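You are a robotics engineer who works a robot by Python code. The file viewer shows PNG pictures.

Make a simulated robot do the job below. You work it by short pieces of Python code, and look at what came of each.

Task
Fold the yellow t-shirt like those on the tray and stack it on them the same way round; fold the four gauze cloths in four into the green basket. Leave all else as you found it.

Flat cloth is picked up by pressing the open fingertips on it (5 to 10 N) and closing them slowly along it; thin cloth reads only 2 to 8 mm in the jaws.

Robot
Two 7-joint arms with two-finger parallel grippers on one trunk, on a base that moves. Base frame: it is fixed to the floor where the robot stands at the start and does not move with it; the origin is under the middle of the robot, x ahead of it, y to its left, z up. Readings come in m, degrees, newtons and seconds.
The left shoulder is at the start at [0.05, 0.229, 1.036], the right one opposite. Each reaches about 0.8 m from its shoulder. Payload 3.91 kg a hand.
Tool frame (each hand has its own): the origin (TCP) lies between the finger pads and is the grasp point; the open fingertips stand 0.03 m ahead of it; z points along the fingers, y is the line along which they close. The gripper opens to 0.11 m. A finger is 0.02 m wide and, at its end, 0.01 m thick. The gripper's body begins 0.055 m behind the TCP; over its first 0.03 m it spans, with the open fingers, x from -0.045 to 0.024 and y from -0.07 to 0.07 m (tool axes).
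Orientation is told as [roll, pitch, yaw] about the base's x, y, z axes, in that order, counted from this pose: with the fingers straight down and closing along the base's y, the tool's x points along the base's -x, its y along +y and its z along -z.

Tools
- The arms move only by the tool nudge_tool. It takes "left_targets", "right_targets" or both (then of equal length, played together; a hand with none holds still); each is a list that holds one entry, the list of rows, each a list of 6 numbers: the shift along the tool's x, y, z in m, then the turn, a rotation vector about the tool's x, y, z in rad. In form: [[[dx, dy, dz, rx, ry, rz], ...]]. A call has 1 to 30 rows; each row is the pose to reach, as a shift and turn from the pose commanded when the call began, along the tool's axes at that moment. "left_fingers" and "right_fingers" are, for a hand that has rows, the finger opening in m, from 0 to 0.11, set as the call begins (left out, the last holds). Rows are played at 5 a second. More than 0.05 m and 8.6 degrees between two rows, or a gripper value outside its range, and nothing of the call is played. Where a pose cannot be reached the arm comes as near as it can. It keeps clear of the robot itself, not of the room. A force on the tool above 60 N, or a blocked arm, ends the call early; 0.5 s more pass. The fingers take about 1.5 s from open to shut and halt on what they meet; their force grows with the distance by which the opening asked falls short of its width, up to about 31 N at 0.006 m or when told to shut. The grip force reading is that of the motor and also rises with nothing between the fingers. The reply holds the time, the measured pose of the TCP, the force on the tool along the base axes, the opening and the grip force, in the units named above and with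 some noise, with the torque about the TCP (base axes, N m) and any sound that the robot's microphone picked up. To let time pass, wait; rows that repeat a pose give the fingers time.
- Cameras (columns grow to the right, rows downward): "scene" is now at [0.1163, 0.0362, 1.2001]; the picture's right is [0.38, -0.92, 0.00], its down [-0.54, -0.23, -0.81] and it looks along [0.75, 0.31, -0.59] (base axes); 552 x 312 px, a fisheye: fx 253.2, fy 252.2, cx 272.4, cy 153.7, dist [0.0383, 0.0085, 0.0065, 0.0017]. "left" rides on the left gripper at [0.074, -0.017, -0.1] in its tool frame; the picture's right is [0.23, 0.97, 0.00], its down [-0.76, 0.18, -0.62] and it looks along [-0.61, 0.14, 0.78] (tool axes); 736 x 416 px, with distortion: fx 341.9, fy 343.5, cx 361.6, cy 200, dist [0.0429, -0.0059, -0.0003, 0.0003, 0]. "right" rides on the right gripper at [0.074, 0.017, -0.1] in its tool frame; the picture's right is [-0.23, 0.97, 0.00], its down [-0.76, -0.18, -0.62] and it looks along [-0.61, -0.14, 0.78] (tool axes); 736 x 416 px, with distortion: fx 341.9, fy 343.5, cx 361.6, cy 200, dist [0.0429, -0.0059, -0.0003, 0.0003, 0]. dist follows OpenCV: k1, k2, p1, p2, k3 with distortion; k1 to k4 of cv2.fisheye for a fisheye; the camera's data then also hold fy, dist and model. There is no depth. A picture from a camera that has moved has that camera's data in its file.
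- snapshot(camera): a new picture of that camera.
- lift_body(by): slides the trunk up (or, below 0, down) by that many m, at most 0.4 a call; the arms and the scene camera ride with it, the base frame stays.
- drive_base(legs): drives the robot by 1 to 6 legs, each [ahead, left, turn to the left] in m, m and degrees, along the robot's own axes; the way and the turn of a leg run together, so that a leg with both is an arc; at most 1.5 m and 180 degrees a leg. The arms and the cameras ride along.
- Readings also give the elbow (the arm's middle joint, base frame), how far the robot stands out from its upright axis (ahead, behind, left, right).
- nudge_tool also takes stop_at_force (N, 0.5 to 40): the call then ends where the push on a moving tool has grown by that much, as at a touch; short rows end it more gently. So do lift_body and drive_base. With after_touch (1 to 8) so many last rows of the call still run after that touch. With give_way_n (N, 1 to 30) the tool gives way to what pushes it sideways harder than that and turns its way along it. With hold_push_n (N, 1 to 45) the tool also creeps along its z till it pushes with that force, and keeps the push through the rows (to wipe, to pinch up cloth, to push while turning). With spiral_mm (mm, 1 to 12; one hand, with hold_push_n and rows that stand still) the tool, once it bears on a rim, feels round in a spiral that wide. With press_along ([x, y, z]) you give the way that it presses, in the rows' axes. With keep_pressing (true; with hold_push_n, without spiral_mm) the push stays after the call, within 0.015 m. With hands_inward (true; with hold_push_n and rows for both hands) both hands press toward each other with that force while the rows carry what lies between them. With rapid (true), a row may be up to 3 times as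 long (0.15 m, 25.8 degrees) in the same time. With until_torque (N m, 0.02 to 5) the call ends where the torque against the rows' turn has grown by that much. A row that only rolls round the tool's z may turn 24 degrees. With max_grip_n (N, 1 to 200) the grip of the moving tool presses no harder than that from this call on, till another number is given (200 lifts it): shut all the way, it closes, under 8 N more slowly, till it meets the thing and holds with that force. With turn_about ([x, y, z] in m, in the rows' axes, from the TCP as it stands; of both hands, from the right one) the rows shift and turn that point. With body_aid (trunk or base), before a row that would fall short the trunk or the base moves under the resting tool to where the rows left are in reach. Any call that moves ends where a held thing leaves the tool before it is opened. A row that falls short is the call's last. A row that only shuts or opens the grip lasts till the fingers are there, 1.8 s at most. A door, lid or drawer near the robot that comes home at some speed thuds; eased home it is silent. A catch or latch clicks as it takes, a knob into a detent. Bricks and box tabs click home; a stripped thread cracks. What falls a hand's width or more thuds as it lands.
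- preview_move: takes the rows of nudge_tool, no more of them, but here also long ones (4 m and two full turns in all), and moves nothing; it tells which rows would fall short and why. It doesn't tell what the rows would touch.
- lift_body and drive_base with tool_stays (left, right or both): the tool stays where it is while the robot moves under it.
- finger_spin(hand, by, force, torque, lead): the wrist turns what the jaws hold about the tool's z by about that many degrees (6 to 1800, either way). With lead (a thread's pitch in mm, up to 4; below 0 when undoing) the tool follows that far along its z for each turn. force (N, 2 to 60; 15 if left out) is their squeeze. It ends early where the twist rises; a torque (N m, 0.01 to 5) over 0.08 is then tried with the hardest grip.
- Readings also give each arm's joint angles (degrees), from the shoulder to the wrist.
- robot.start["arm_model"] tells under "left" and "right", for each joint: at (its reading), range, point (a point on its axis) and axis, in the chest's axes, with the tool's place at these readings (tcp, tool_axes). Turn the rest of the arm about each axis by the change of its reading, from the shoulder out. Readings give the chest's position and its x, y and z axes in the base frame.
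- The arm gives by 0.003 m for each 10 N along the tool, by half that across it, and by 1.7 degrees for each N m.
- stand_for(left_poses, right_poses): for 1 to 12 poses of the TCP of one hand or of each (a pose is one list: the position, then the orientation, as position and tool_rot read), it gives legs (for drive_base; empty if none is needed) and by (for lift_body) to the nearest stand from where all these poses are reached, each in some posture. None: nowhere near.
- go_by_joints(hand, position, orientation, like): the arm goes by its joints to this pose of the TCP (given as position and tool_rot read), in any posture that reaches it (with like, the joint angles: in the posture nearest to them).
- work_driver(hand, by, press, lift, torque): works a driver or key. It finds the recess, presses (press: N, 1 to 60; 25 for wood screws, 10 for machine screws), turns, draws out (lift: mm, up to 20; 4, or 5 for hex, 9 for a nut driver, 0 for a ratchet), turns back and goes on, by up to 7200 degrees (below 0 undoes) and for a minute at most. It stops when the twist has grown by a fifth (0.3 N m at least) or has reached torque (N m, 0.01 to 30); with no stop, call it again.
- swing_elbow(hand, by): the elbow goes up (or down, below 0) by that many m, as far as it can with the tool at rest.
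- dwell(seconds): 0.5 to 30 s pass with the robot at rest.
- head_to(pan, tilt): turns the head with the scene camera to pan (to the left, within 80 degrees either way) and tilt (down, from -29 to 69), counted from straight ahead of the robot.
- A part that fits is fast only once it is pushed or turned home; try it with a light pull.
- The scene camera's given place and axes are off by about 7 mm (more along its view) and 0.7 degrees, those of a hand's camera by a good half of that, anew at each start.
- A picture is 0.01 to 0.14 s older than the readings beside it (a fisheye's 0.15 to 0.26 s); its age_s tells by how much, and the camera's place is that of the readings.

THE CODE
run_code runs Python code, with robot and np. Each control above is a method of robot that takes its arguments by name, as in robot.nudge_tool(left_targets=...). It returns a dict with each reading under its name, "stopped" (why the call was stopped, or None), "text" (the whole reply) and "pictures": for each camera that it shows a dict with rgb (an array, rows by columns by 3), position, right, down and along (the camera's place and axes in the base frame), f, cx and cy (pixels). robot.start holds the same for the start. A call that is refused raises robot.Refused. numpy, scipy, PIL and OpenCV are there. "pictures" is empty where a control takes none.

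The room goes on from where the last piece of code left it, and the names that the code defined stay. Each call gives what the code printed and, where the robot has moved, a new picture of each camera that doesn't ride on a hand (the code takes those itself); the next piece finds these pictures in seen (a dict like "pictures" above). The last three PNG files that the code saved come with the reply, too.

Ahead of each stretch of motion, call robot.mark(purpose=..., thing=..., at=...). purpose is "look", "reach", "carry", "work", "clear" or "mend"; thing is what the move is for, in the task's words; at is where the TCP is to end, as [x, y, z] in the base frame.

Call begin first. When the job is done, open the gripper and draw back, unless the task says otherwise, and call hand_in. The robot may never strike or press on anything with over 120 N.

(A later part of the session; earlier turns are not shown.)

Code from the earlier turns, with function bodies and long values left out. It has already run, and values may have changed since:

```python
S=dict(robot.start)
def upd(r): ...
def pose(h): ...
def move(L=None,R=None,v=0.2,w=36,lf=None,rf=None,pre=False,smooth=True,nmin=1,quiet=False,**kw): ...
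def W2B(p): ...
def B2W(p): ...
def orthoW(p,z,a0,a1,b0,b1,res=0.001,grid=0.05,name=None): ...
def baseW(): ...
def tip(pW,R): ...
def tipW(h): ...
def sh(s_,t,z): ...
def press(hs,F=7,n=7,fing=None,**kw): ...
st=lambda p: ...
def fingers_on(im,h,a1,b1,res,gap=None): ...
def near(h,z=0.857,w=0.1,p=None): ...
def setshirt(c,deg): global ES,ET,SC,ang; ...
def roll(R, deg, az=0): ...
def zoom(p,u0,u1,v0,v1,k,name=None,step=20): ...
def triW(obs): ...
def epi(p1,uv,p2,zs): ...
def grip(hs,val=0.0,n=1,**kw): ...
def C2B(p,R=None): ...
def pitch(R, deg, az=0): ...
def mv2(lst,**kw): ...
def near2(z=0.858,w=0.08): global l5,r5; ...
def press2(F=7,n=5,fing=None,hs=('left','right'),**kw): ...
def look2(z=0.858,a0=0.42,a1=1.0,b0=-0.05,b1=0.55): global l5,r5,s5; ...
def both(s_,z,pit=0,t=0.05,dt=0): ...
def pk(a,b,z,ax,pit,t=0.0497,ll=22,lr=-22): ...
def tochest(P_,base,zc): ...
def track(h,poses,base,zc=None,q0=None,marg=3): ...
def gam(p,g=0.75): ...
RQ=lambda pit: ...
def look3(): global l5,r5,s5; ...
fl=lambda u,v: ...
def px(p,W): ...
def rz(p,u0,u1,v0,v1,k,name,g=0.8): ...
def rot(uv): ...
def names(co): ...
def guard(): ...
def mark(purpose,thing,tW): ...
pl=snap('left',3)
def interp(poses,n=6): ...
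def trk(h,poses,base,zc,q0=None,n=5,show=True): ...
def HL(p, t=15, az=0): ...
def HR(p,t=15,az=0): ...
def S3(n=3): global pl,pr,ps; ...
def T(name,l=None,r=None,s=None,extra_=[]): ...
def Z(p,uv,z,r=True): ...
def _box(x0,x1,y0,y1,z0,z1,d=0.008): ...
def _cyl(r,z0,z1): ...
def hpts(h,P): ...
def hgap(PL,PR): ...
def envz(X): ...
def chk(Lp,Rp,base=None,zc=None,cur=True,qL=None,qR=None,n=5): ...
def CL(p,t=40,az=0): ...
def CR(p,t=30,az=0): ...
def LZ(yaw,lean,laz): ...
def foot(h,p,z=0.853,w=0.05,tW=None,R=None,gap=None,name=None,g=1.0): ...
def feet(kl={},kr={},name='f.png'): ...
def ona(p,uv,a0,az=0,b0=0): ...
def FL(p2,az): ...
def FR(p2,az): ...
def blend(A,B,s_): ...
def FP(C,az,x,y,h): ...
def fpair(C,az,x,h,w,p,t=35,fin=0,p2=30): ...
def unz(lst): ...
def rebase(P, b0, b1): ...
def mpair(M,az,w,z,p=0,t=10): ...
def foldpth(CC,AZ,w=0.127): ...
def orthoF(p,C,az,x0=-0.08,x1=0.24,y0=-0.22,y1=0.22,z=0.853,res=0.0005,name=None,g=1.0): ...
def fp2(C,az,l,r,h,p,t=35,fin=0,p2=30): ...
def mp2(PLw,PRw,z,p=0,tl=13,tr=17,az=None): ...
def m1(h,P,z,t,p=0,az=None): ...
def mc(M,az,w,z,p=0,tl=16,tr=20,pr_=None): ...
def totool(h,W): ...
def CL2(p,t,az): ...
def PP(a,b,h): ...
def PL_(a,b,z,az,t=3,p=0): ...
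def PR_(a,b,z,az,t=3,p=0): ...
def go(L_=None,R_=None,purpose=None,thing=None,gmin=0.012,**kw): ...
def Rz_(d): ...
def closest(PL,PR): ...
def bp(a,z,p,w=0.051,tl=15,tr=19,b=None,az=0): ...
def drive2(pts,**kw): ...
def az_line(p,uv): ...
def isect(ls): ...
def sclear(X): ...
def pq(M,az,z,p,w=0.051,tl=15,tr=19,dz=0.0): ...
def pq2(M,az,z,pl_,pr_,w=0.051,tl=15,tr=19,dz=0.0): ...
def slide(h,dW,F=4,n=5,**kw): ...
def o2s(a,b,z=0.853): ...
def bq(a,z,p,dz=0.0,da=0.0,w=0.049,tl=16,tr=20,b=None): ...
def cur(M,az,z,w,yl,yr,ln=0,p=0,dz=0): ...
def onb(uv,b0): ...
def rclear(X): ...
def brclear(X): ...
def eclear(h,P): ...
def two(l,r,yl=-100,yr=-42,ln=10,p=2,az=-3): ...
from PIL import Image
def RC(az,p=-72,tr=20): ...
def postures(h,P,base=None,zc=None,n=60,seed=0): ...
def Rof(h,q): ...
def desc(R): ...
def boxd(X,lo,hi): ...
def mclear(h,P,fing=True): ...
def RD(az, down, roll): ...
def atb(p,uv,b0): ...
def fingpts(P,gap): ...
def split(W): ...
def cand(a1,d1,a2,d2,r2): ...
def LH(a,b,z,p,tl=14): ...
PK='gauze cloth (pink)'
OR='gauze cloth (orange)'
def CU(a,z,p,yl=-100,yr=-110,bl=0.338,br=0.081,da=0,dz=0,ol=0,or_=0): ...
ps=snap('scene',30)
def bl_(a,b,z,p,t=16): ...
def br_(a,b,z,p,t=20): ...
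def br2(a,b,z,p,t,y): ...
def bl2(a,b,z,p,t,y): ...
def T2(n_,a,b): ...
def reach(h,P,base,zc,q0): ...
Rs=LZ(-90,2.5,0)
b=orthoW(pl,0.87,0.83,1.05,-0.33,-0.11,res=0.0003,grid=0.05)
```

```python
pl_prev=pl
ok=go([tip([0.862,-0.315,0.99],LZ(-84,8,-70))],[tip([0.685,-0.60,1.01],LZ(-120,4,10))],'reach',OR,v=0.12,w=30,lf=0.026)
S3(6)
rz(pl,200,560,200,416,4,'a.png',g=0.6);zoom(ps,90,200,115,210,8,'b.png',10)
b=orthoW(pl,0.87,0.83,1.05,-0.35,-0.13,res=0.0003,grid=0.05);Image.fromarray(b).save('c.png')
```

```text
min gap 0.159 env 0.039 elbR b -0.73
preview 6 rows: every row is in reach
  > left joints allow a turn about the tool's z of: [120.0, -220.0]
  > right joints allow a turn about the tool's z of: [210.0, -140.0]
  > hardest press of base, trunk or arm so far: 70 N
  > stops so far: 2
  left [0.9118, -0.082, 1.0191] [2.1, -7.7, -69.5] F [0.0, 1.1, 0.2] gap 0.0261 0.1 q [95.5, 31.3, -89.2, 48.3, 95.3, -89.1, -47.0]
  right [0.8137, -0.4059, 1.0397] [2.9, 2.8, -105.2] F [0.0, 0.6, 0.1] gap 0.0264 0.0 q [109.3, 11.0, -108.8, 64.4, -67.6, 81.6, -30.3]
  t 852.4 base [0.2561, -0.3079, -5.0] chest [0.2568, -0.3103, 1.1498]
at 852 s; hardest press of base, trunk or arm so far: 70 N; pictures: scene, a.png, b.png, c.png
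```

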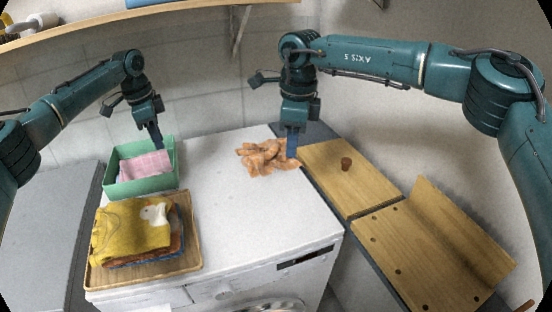

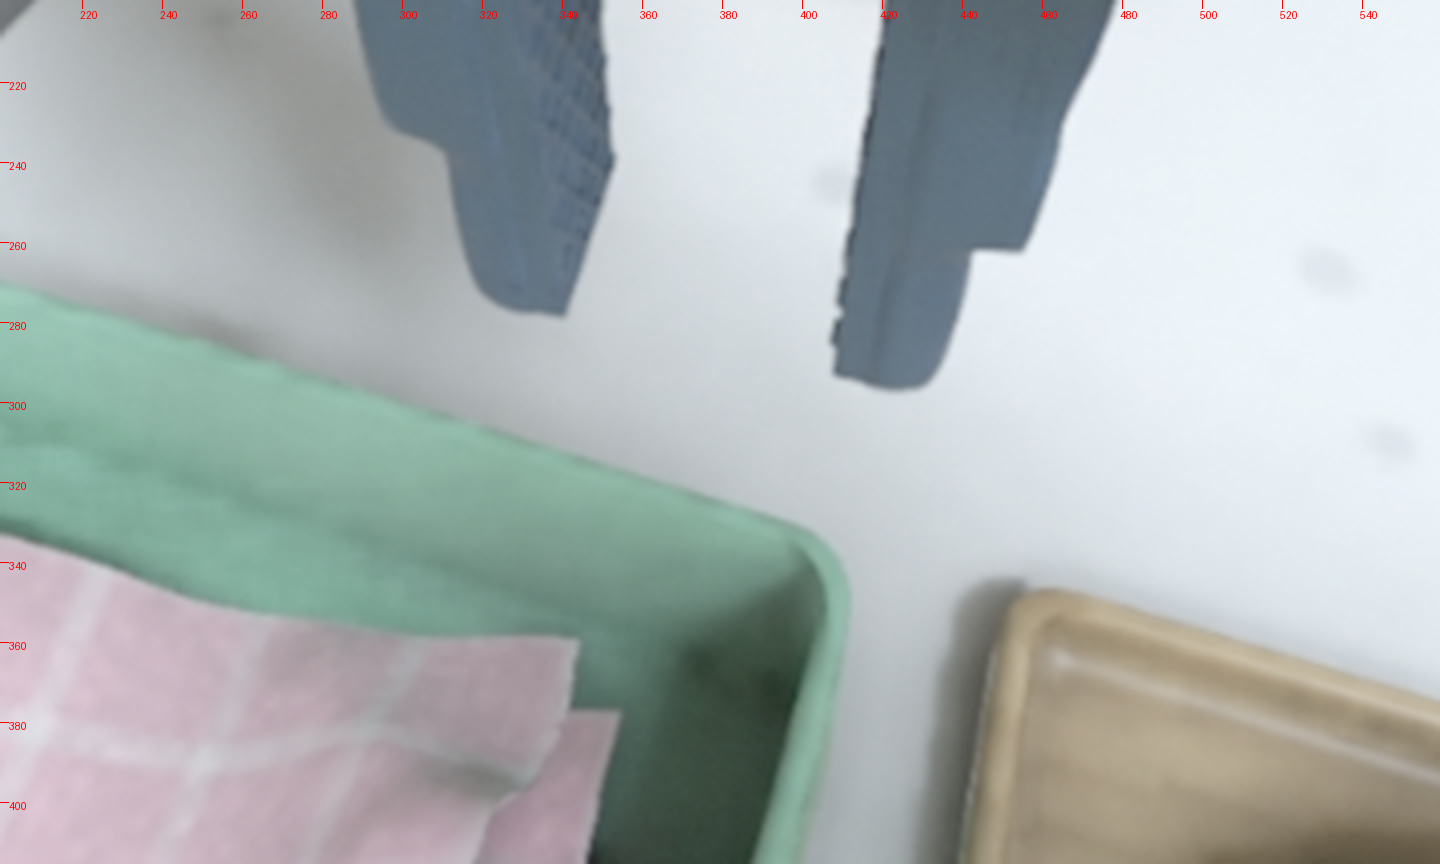

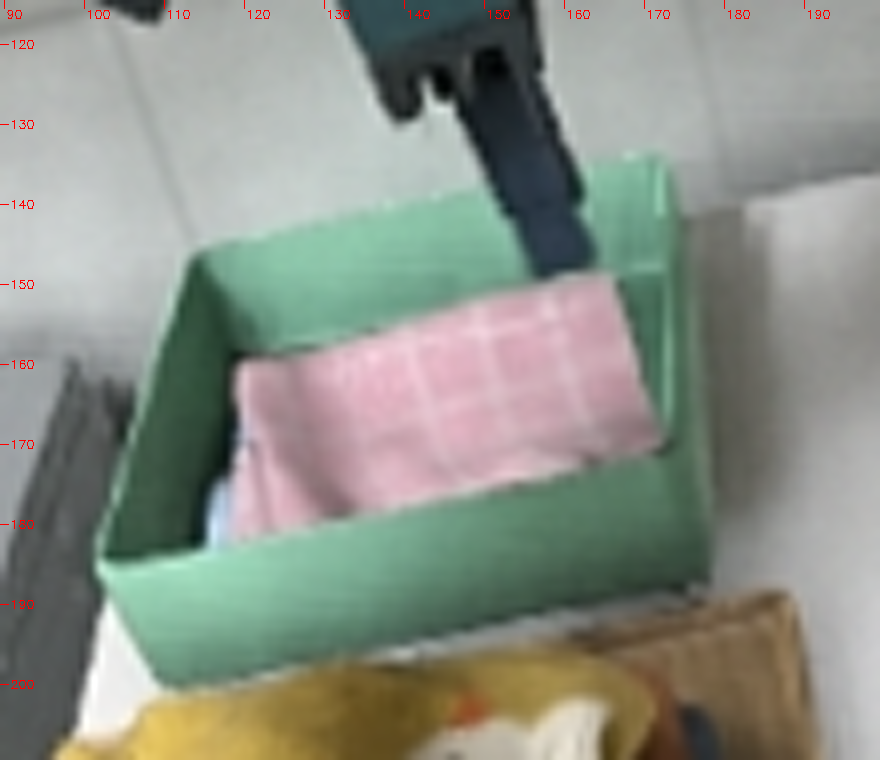

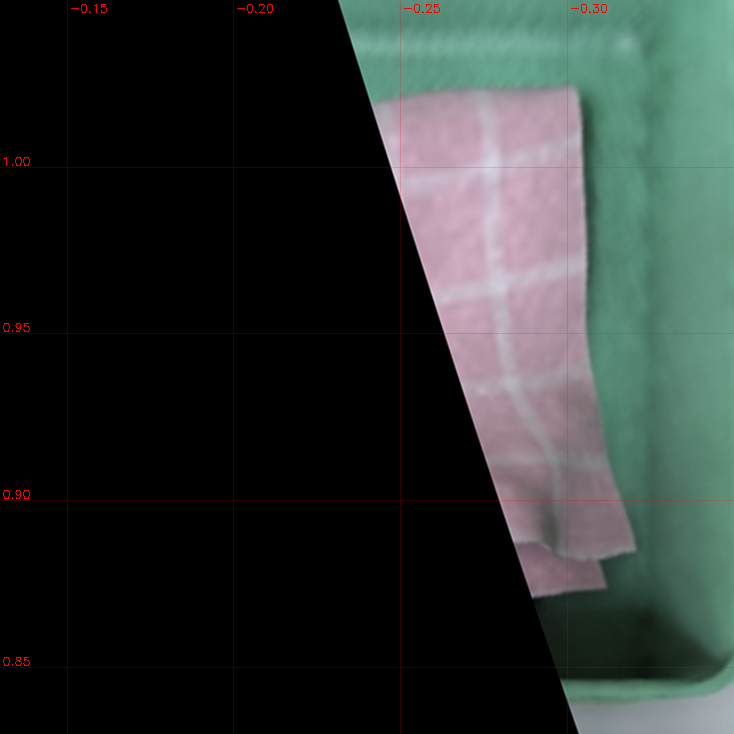

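```python
Rs=LZ(-90,14,0)
print(reach('left',tip([0.924,-0.299,0.868],Rs),baseW(),1.15,S['left_joint angles']),fingpts(tip([0.924,-0.299,0.868],Rs),0.026)['-y'])
ok=go([tip([0.905,-0.302,0.93],LZ(-88,12,-15)),tip([0.924,-0.299,0.89],Rs),tip([0.924,-0.299,0.870],Rs)],None,'work',PK,v=0.08,w=30)
if ok:
    press('left',2.2,4)
    S3(3)
    rz(pl,200,560,150,416,4,'a.png',g=0.6)
```

```text
(np.float64(0.0001), [85, 23, -94, 33, 85, -70, -58], [0.6, -0.17, 1.12]) [[ 0.9114 -0.289   0.8649]
 [ 0.9114 -0.309   0.8649]
 [ 0.9017 -0.289   0.8624]
 [ 0.9041 -0.299   0.894 ]]
min gap 0.179 env 0.027 elbR b -0.73
preview 10 rows: every row is in reach
  > left joints allow a turn about the tool's z of: [110.0, -230.0]
  > hardest press of base, trunk or arm so far: 70 N
  > stops so far: 2
  left [0.9625, -0.0542, 0.8995] [14.1, 0.0, -75.0] F [0.0, 1.0, 0.3] gap 0.0261 0.0 q [84.8, 23.5, -94.3, 33.8, 85.1, -70.4, -57.9]
  t 854.8 base [0.2561, -0.3079, -5.0] chest [0.2568, -0.3103, 1.1498]
  > left_mean force: [-0.06, 1.1, 0.42]
  > right_mean force: [0.17, 0.75, 0.19]
  > left joints allow a turn about the tool's z of: [110.0, -230.0]
  > hardest press of base, trunk or arm so far: 70 N
  > stops so far: 2
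  left tip [ 0.924  -0.2982  0.8678] F [0.0, 1.0, 0.6] gap 0.0261 0.0 t 855.9
at 856 s; hardest press of base, trunk or arm so far: 70 N; pictures: scene, a.png
```

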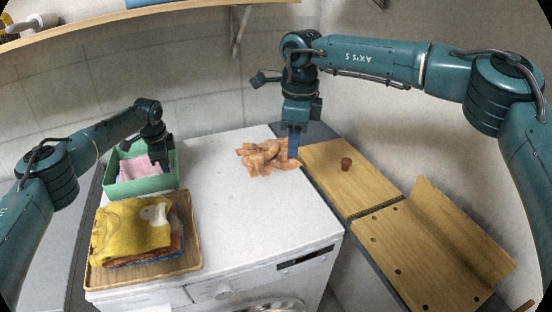

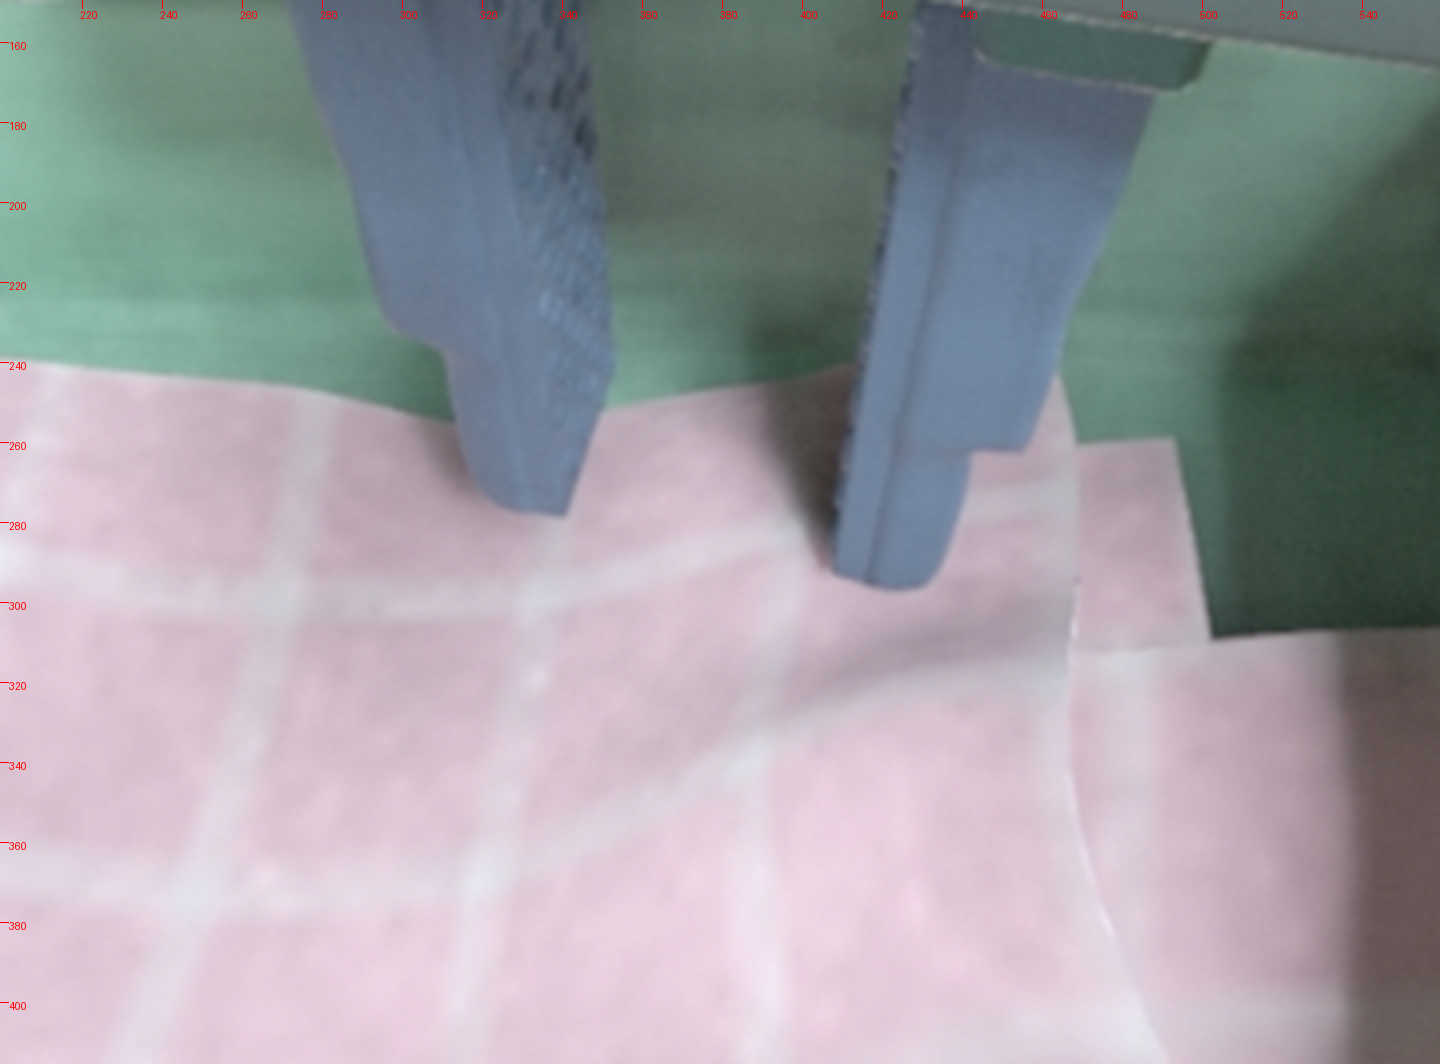

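```python
press('left',2.4,3)
slide('left',(-0.02,0.005),2.0,5)
ok=go([tip([0.902,-0.294,0.90],Rs),tip([0.885,-0.275,0.955],LZ(-88,10,-30))],None,'clear',PK,v=0.1,w=30)
S3(6)
rz(pl,200,560,200,416,4,'a.png',g=0.6)
b=orthoW(pl,0.866,0.83,1.05,-0.35,-0.13,res=0.0003,grid=0.05);Image.fromarray(b).save('c.png')
```

```text
> left_mean force: [-0.12, 1.02, 0.93]
  > right_mean force: [0.19, 0.78, 0.2]
  > left joints allow a turn about the tool's z of: [110.0, -230.0]
  > hardest press of base, trunk or arm so far: 70 N
  > stops so far: 2
  left tip [ 0.9236 -0.2986  0.866 ] F [-0.3, 1.1, 1.4] gap 0.0261 0.0 t 856.8
  left tip [ 0.9044 -0.2933  0.8654] F [0.5, 1.0, 1.4] gap 0.0258 0.0 t 858.2
min gap 0.200 env 0.028 elbR b -0.73
preview 6 rows: every row is in reach
  > left joints allow a turn about the tool's z of: [120.0, -220.0]
  > hardest press of base, trunk or arm so far: 70 N
  > stops so far: 2
  left [0.921, -0.0388, 0.9849] [8.4, -5.2, -73.8] F [0.0, 1.0, 0.3] gap 0.0261 0.0 q [91.7, 36.1, -88.7, 51.8, 88.7, -82.9, -52.8]
  t 860.1 base [0.2561, -0.3079, -5.0] chest [0.2568, -0.3104, 1.1498]
at 860 s; hardest press of base, trunk or arm so far: 70 N; pictures: scene, a.png, c.png
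```

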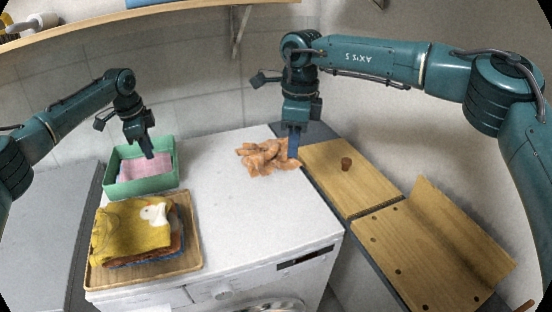

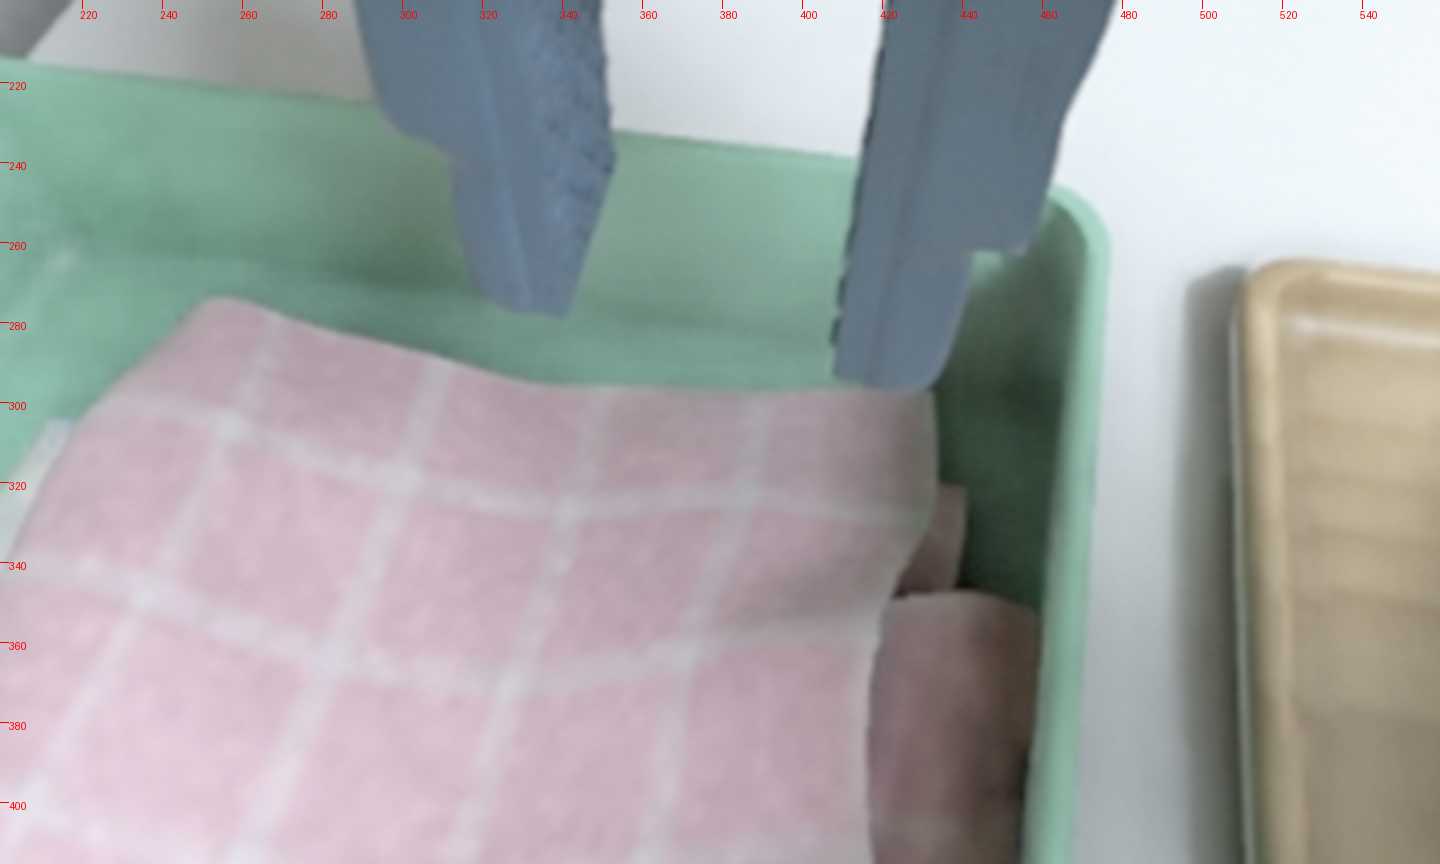

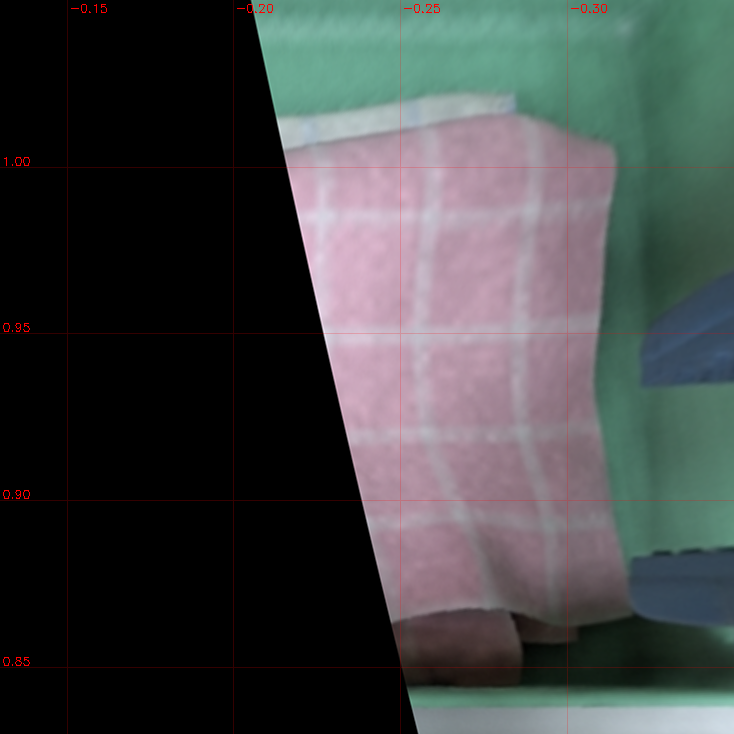

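```python
Ro=LZ(-88,20,-28)
def cornerW(P,gap):   # near finger's outer, camera-side corner
    return B2W(P[0]+0.03*P[1][:,2]-P[1][:,1]*(gap/2+0.01)+P[1][:,0]*0.01)
P0_=tip([0.83,-0.55,0.86],Ro); off=cornerW(P0_,0.026)-np.array([0.83,-0.55,0.86]); print(off)
tW=np.array([0.8135,-0.535,0.852])-off; print(tW, reach('left',tip(tW,Ro),baseW(),1.15,S['left_joint angles']))
Lp=[tip([0.86,-0.38,0.985],LZ(-88,14,-30)),tip(tW+[-0.008,0.02,0.085],Ro),tip(tW+[-0.004,0.003,0.038],Ro)]
Rp=[tip([0.675,-0.63,1.01],LZ(-125,2,10)),tip([0.655,-0.665,1.005],LZ(-130,0,10)),tip([0.65,-0.67,1.0],LZ(-130,0,10))]
ok=go(Lp,Rp,'reach',OR,v=0.16,w=30)
S3(5)
rz(pl,200,560,150,416,4,'a.png',g=0.8)
foot('left',pl,0.853,0.05,tW=tW,name='c.png');
```

```text
[-0.022   0.0085 -0.0085]
[ 0.8355 -0.5435  0.8605] (np.float64(0.0001), [83, 2, -93, 36, 78, -64, -31], [0.58, -0.28, 1.11])
min gap 0.053 env 0.045 elbR b -0.78
preview 11 rows: every row is in reach
  > left joints allow a turn about the tool's z of: [140.0, -200.0]
  > right joints allow a turn about the tool's z of: [210.0, -150.0]
  > hardest press of base, trunk or arm so far: 70 N
  > stops so far: 2
  left [0.9317, -0.3077, 0.9266] [17.5, -9.7, -74.6] F [-0.2, 1.0, 0.3] gap 0.0261 0.1 q [87.5, 5.2, -95.4, 43.1, 81.6, -67.3, -27.5]
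  right [0.7991, -0.4817, 1.0305] [0.2, 0.0, -115.1] F [0.4, 0.7, 0.8] gap 0.0264 0.0 q [111.0, 20.6, -112.8, 70.8, -66.6, 82.9, -25.1]
  t 862.8 base [0.2561, -0.3079, -5.0] chest [0.2566, -0.3103, 1.1498]
at 863 s; hardest press of base, trunk or arm so far: 70 N; pictures: scene, a.png, c.png
```

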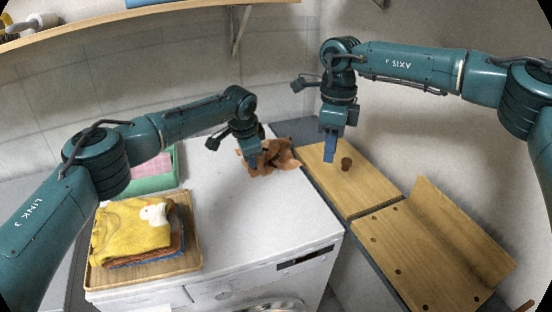

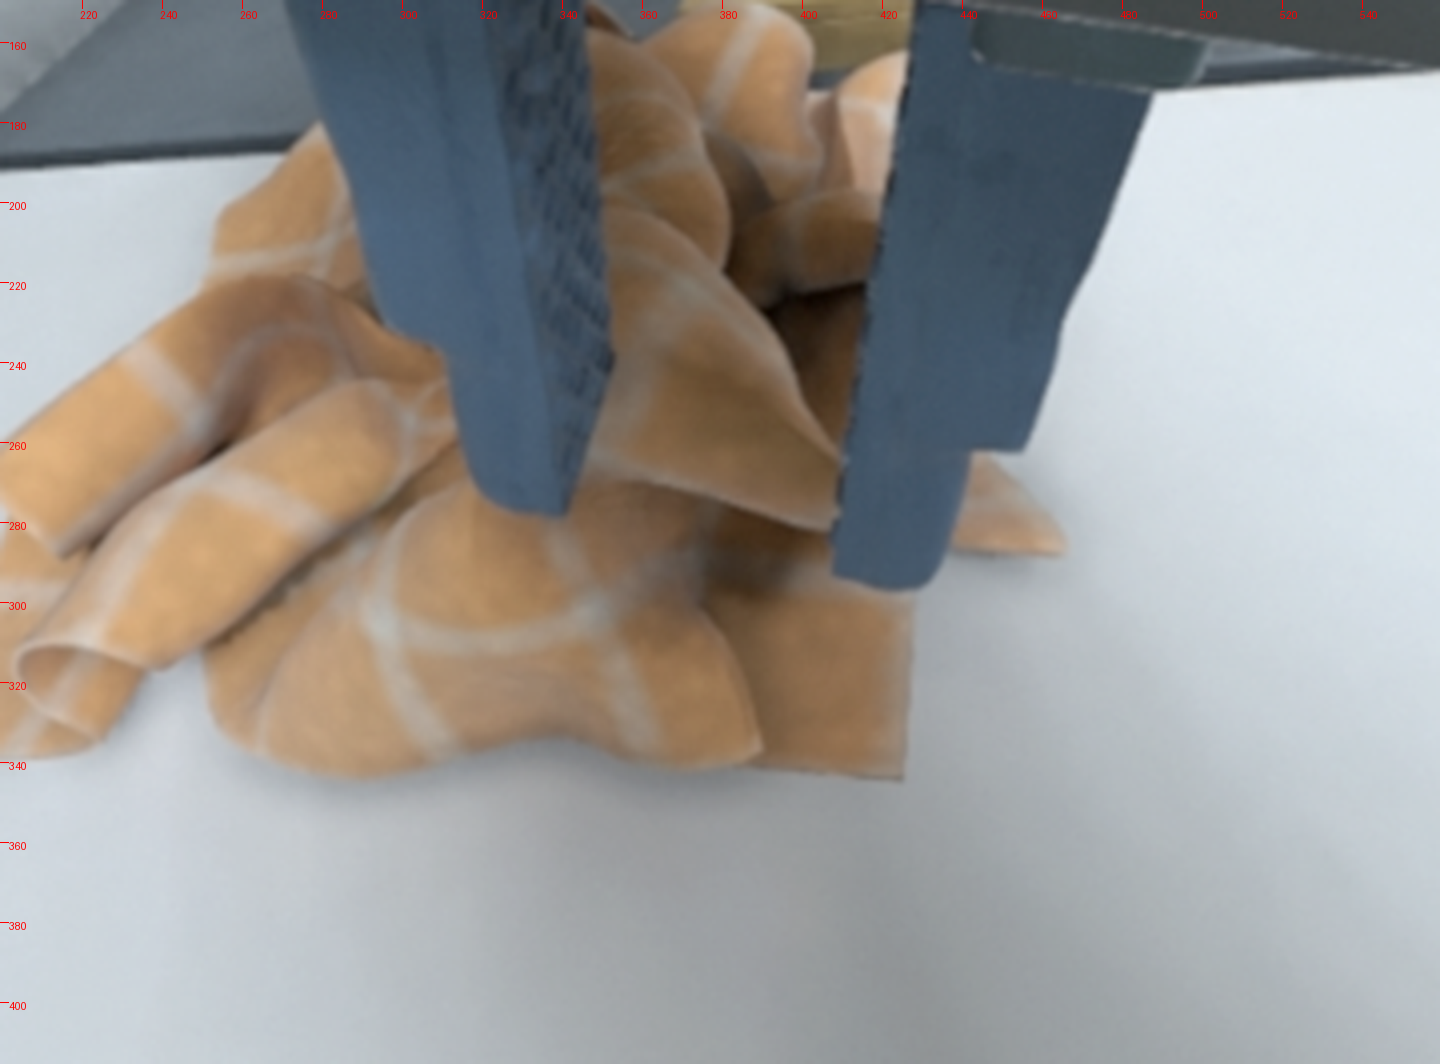

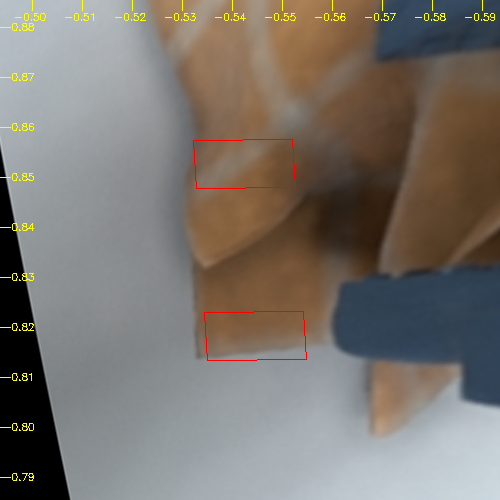

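```python
from scipy.spatial.transform import Rotation as Rot_
def slide2(h,dW,R1,pivW,F=4,n=8,sR=None,pre=False,**kw):
    p0,Ra=pose(h); piv=W2B(np.array(pivW,float)); loc=Ra.T@(piv-p0); d=W2B(np.array([dW[0],dW[1],0.0])); rows=[]
    for i in range(n):
        s_=(i+1)/n; Ri=blend(Ra,R1,s_ if sR is None else sR(s_)); pi=piv+s_*d-Ri@loc
        rows.append([*map(float,Ra.T@(pi-p0)),*map(float,Rot_.from_matrix(Ra.T@Ri).as_rotvec())])
    if pre: return robot.preview_move(**{h+'_targets':[rows]})['text']
    r=upd(robot.nudge_tool(**{h+'_targets':[rows]},hold_push_n=F,press_along=list(map(float,Ra.T@np.array([0,0,-1.]))),**kw))
    if r['stopped']:print('STOPPED',r['stopped'])
    print(' ',h,'tip',tipW(h),'F',S[h+'_wrist_force'],'gap',S[h+'_finger_gap'],'t',S['t'])
tW=np.array([0.8155,-0.537,0.8525])-off
ok=go([tip(tW+[0,0,0.012],Ro),tip(tW+[0,0,0.001],Ro)],None,'reach',OR,v=0.05,w=20)
if ok:
    press('left',4.5,4)
    pv=cornerW(pose('left'),0.026); print(pv)
    S3(3); rz(pl,200,560,150,416,4,'a.png',g=0.8)
    print(slide2('left',(-0.08,0.06),LZ(-95,0.8,-36),pv,4,10,lambda s_:s_**1.6,pre=True)[:300])
```

```text
min gap 0.051 env 0.066 elbR b -0.78
preview 5 rows: every row is in reach
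  > left joints allow a turn about the tool's z of: [140.0, -200.0]
  > hardest press of base, trunk or arm so far: 70 N
  > stops so far: 2
  left [0.9397, -0.3112, 0.891] [17.4, -10.1, -74.5] F [0.0, 1.0, 0.6] gap 0.0261 0.1 q [83.4, 1.4, -94.7, 34.9, 80.9, -63.8, -31.4]
  t 864.1 base [0.2561, -0.3079, -5.0] chest [0.2567, -0.3103, 1.1498]
  > left_mean force: [0.02, 0.97, 1.2]
  > right_mean force: [0.43, 0.64, 0.69]
  > left joints allow a turn about the tool's z of: [140.0, -200.0]
  > hardest press of base, trunk or arm so far: 70 N
  > stops so far: 2
  left tip [ 0.8384 -0.5456  0.8582] F [-0.2, 0.9, 3.5] gap 0.0258 0.0 t 865.1
[ 0.8163 -0.5373  0.8497]
every row is in reach
at 865 s; hardest press of base, trunk or arm so far: 70 N; pictures: scene, a.png
```

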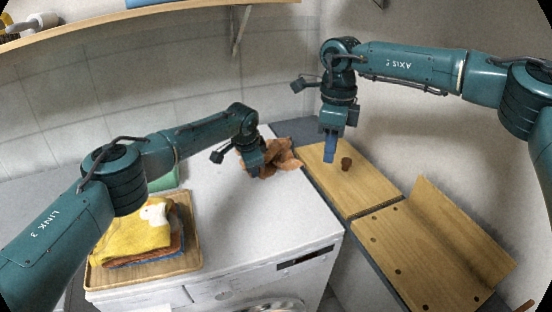

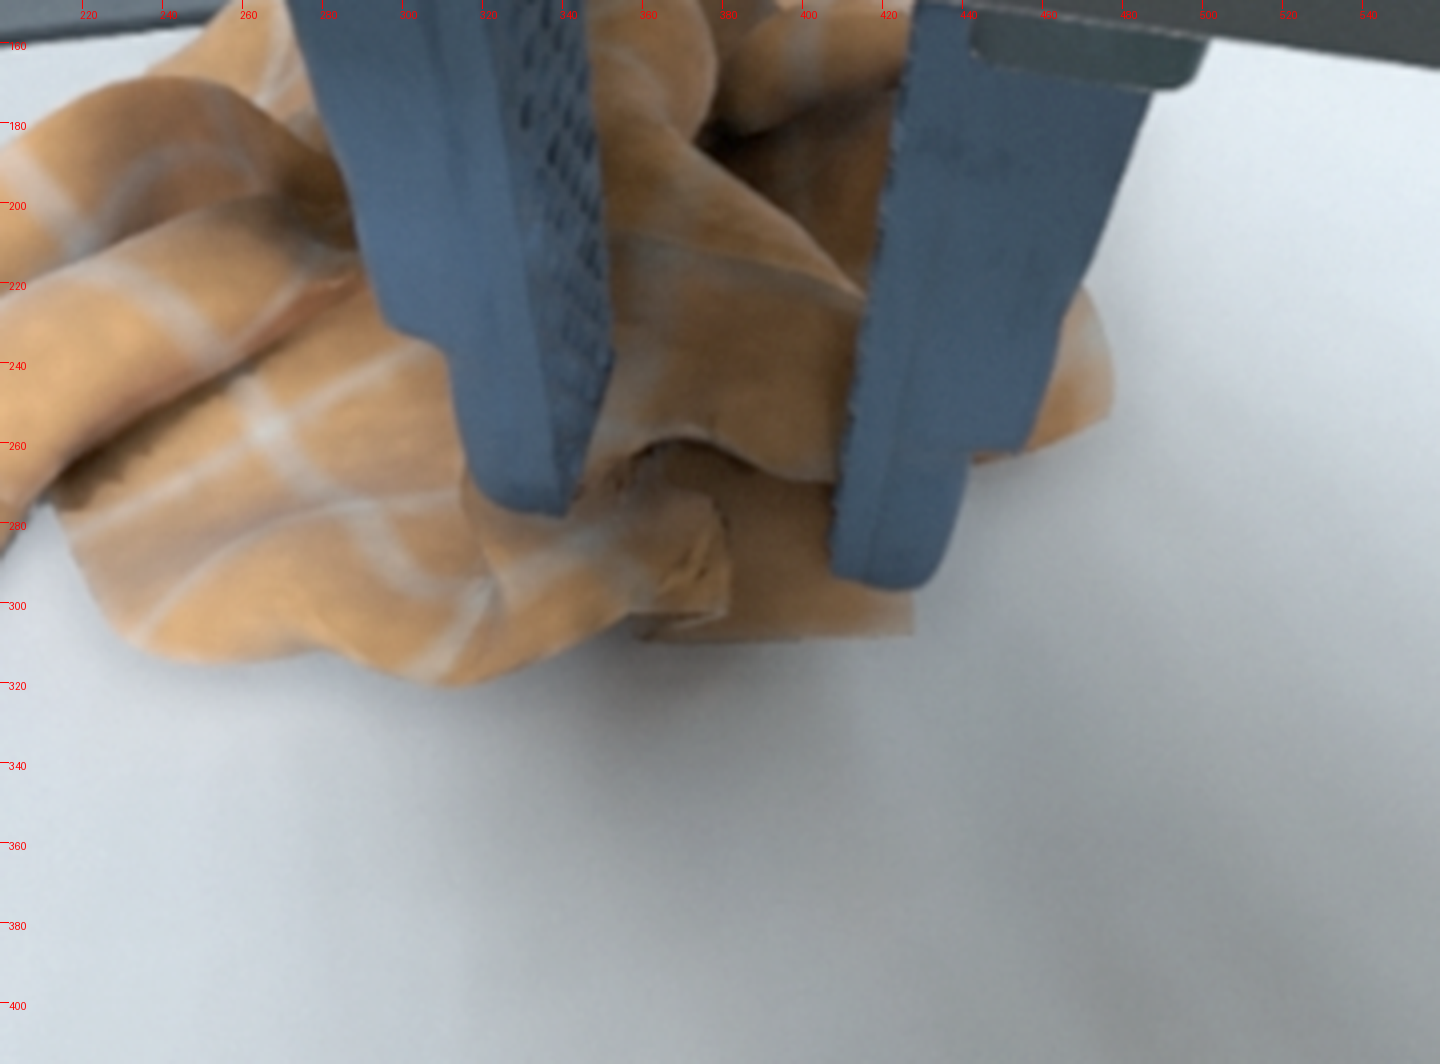

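```python
mark('work',OR,[0.755,-0.485,0.856])
slide2('left',(-0.082,0.058),LZ(-92,13,-25),pv,4,9,lambda s_:s_**2)
S3(4); rz(pl,100,560,100,416,3,'a.png',g=0.8); zoom(ps,170,330,110,220,7,'b.png',20)
```

```text
left tip [ 0.7564 -0.4896  0.8573] F [0.6, 1.1, 1.7] gap 0.0258 t 867.4
at 867 s; hardest press of base, trunk or arm so far: 70 N; pictures: scene, a.png, b.png
```

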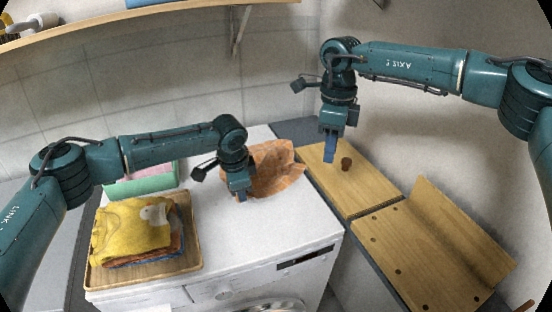

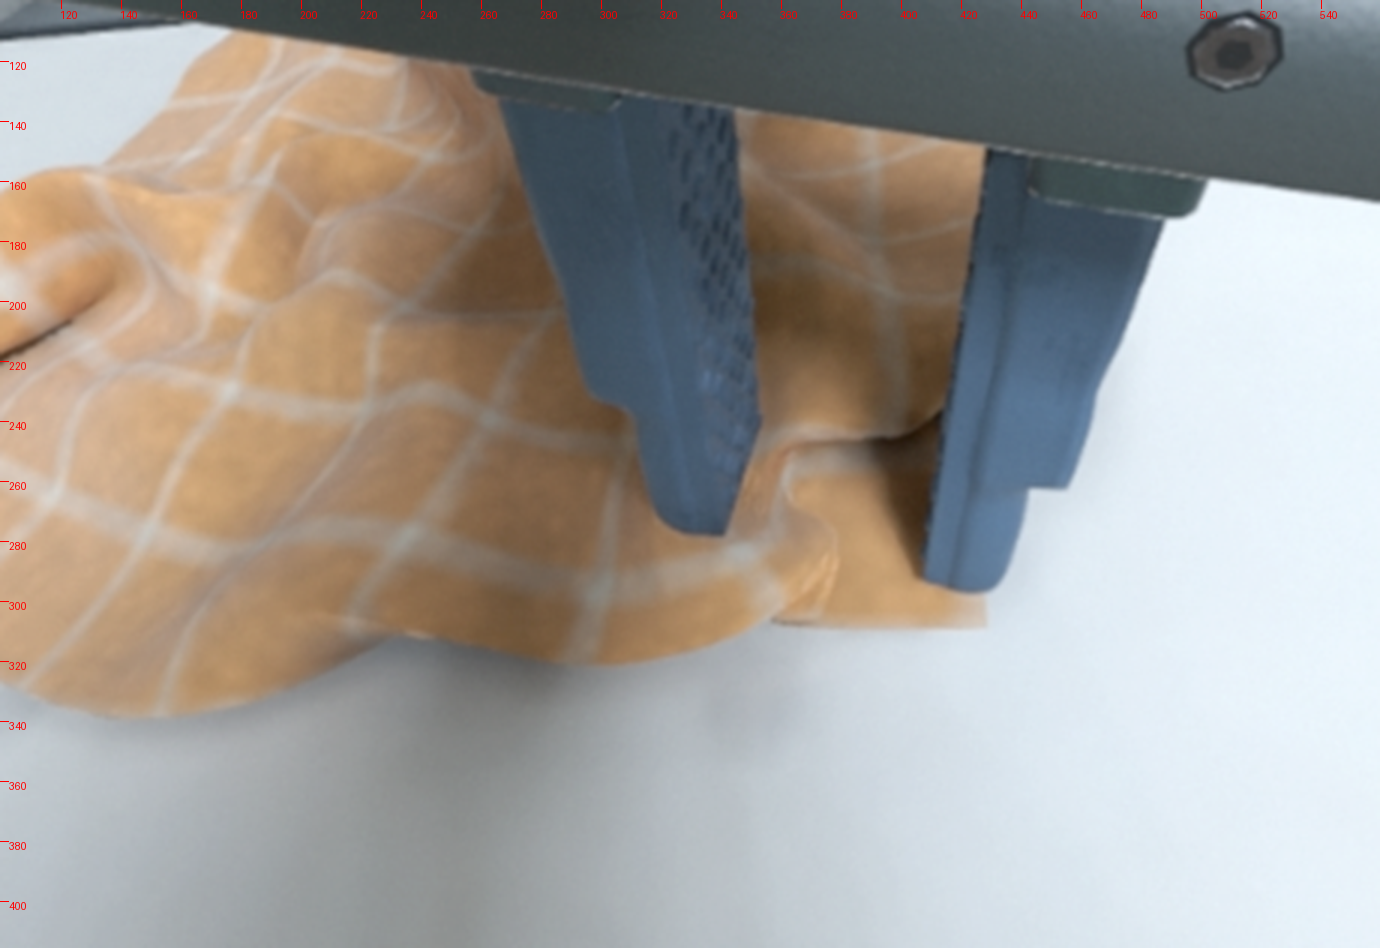

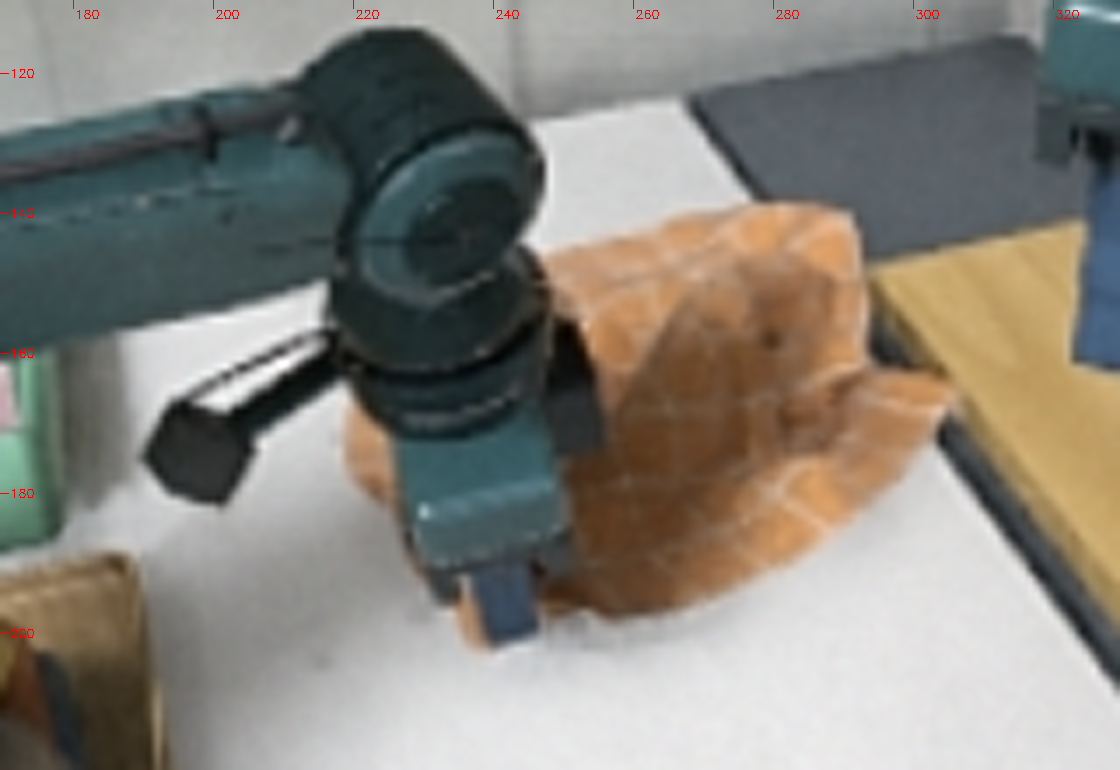

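```python
pv=cornerW(pose('left'),0.026); print(pv)
R1_=LZ(-94,28,-12)
print(eclear('left',tip([0.70,-0.44,0.862],R1_)),fingpts(tip([0.70,-0.44,0.862],R1_),0.026)['+y'])
mark('work',OR,[0.685,-0.44,0.862])
slide2('left',(-0.072,0.048),R1_,pv,4,9,lambda s_:min(1,s_*2.4))
S3(4); rz(pl,100,560,100,416,3,'a.png',g=0.8); zoom(ps,170,330,110,240,7,'b.png',20)
```

```text
[ 0.7344 -0.4791  0.8515]
0.05193924902944225 [[ 0.7124 -0.4307  0.8674]
 [ 0.7106 -0.4505  0.8687]
 [ 0.7212 -0.4311  0.872 ]
 [ 0.6977 -0.4377  0.8945]]
  left tip [ 0.6871 -0.4464  0.8622] F [9.3, -4.3, 11.0] gap 0.0241 t 869.6
at 870 s; hardest press of base, trunk or arm so far: 70 N; pictures: scene, a.png, b.png
```

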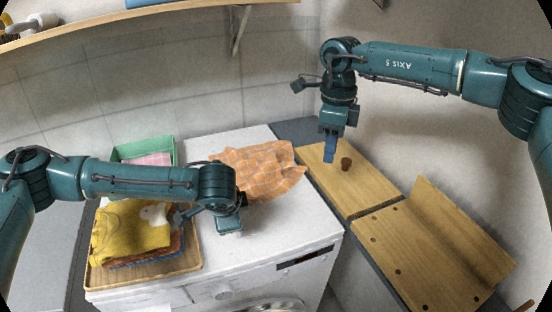

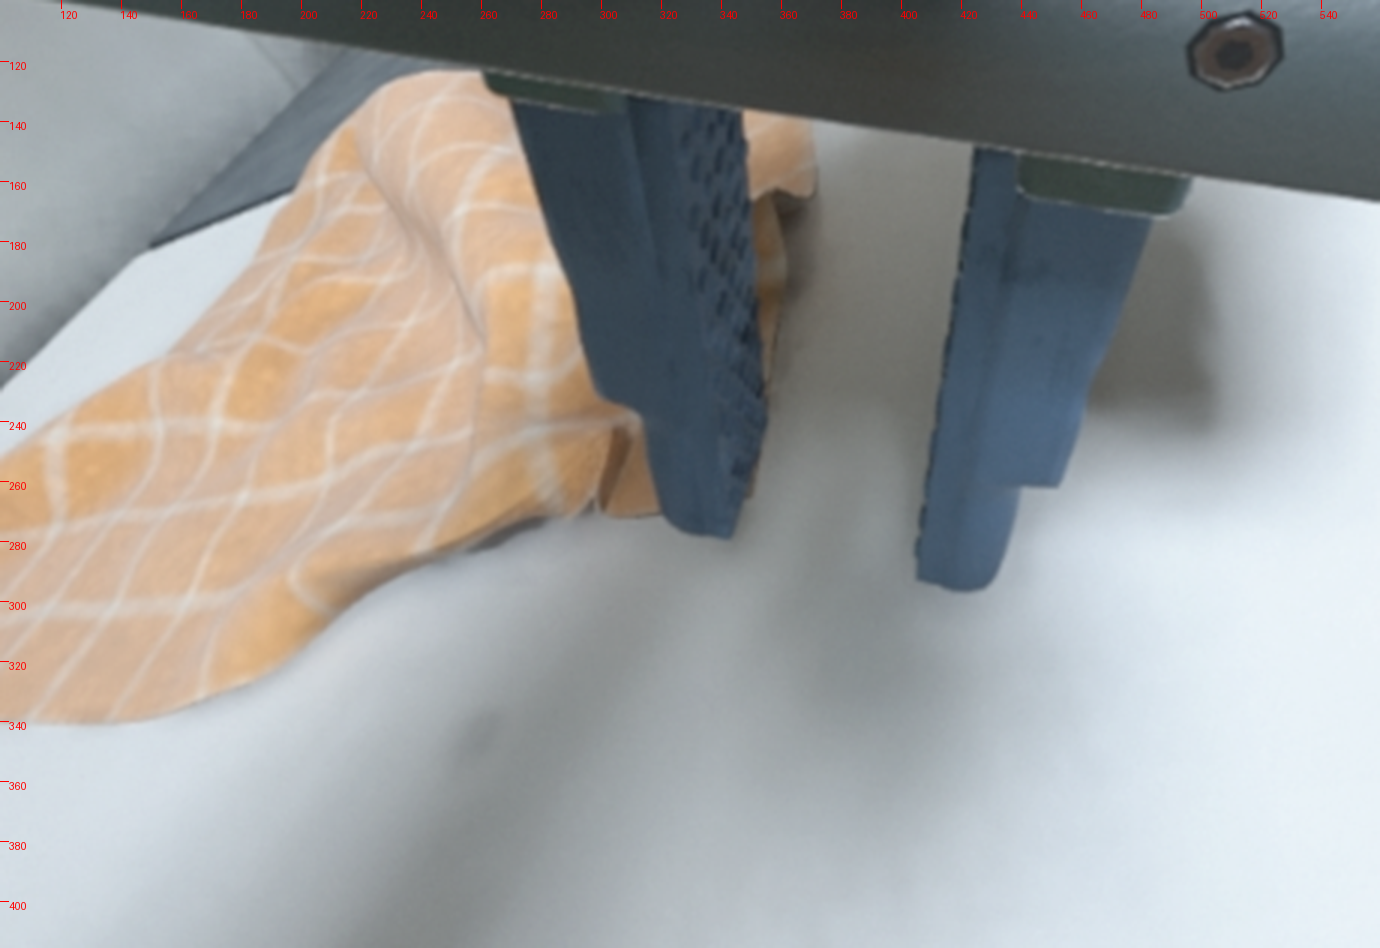

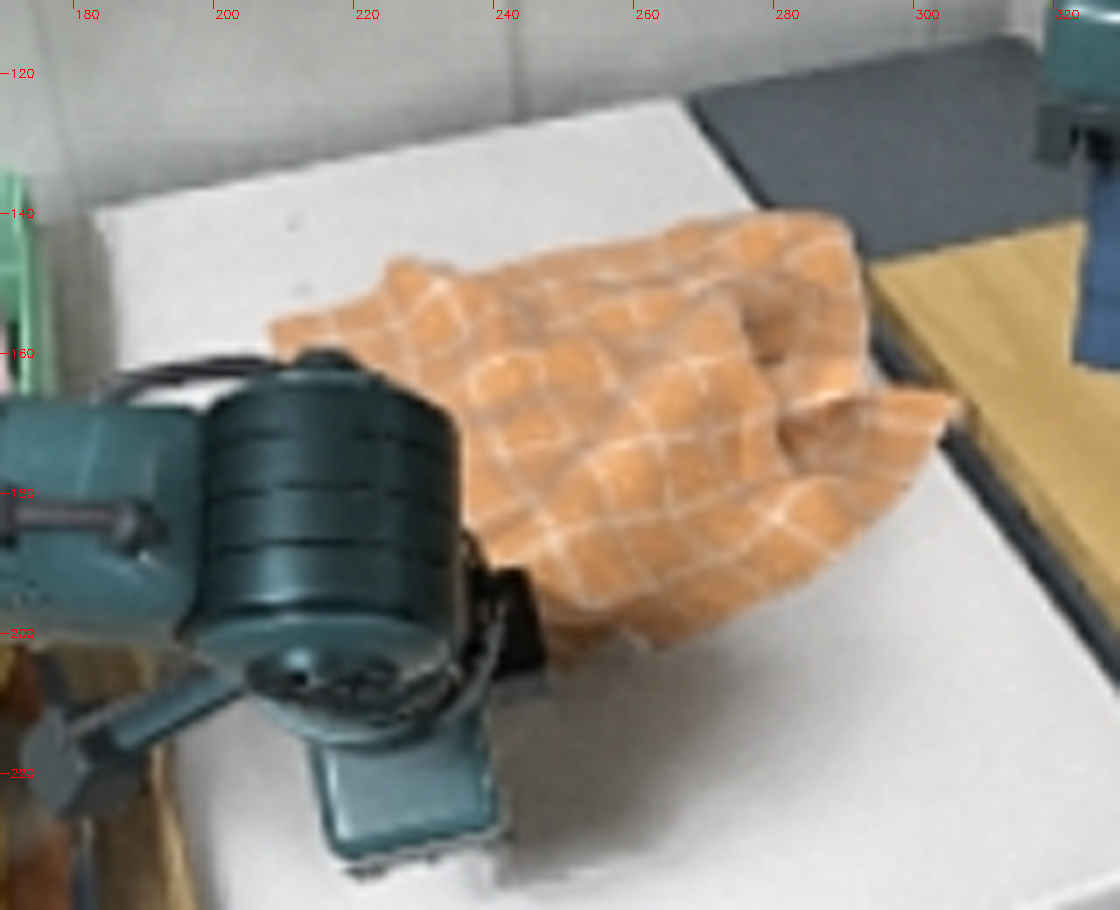

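```python
print(Z(pl,(349,265),0.853))
ok=go([tip([0.692,-0.45,0.882],LZ(-94,24,-12)),tip([0.715,-0.465,0.90],LZ(-95,0.8,-36))],None,'reach',OR,v=0.08,w=30)
S3(5); rz(pl,150,560,150,416,3,'a.png',g=0.8); zoom(ps,170,330,110,240,7,'b.png',20)
foot('left',pl,0.853,0.06,name='c.png');
```

```text
[ 0.7074 -0.4575  0.853 ]
min gap 0.078 env 0.051 elbR b -0.78
preview 7 rows: every row is in reach
  > left joints allow a turn about the tool's z of: [150.0, -190.0]
  > hardest press of base, trunk or arm so far: 70 N
  > stops so far: 2
  left [0.806, -0.2635, 0.9226] [-0.5, 0.2, -80.1] F [-0.1, 1.1, 0.3] gap 0.0261 0.1 q [87.5, 20.5, -93.0, 72.9, 89.4, -86.0, -22.7]
  t 871.5 base [0.2561, -0.3079, -5.0] chest [0.2567, -0.3104, 1.1498]
at 871 s; hardest press of base, trunk or arm so far: 70 N; pictures: scene, a.png, b.png, c.png
```

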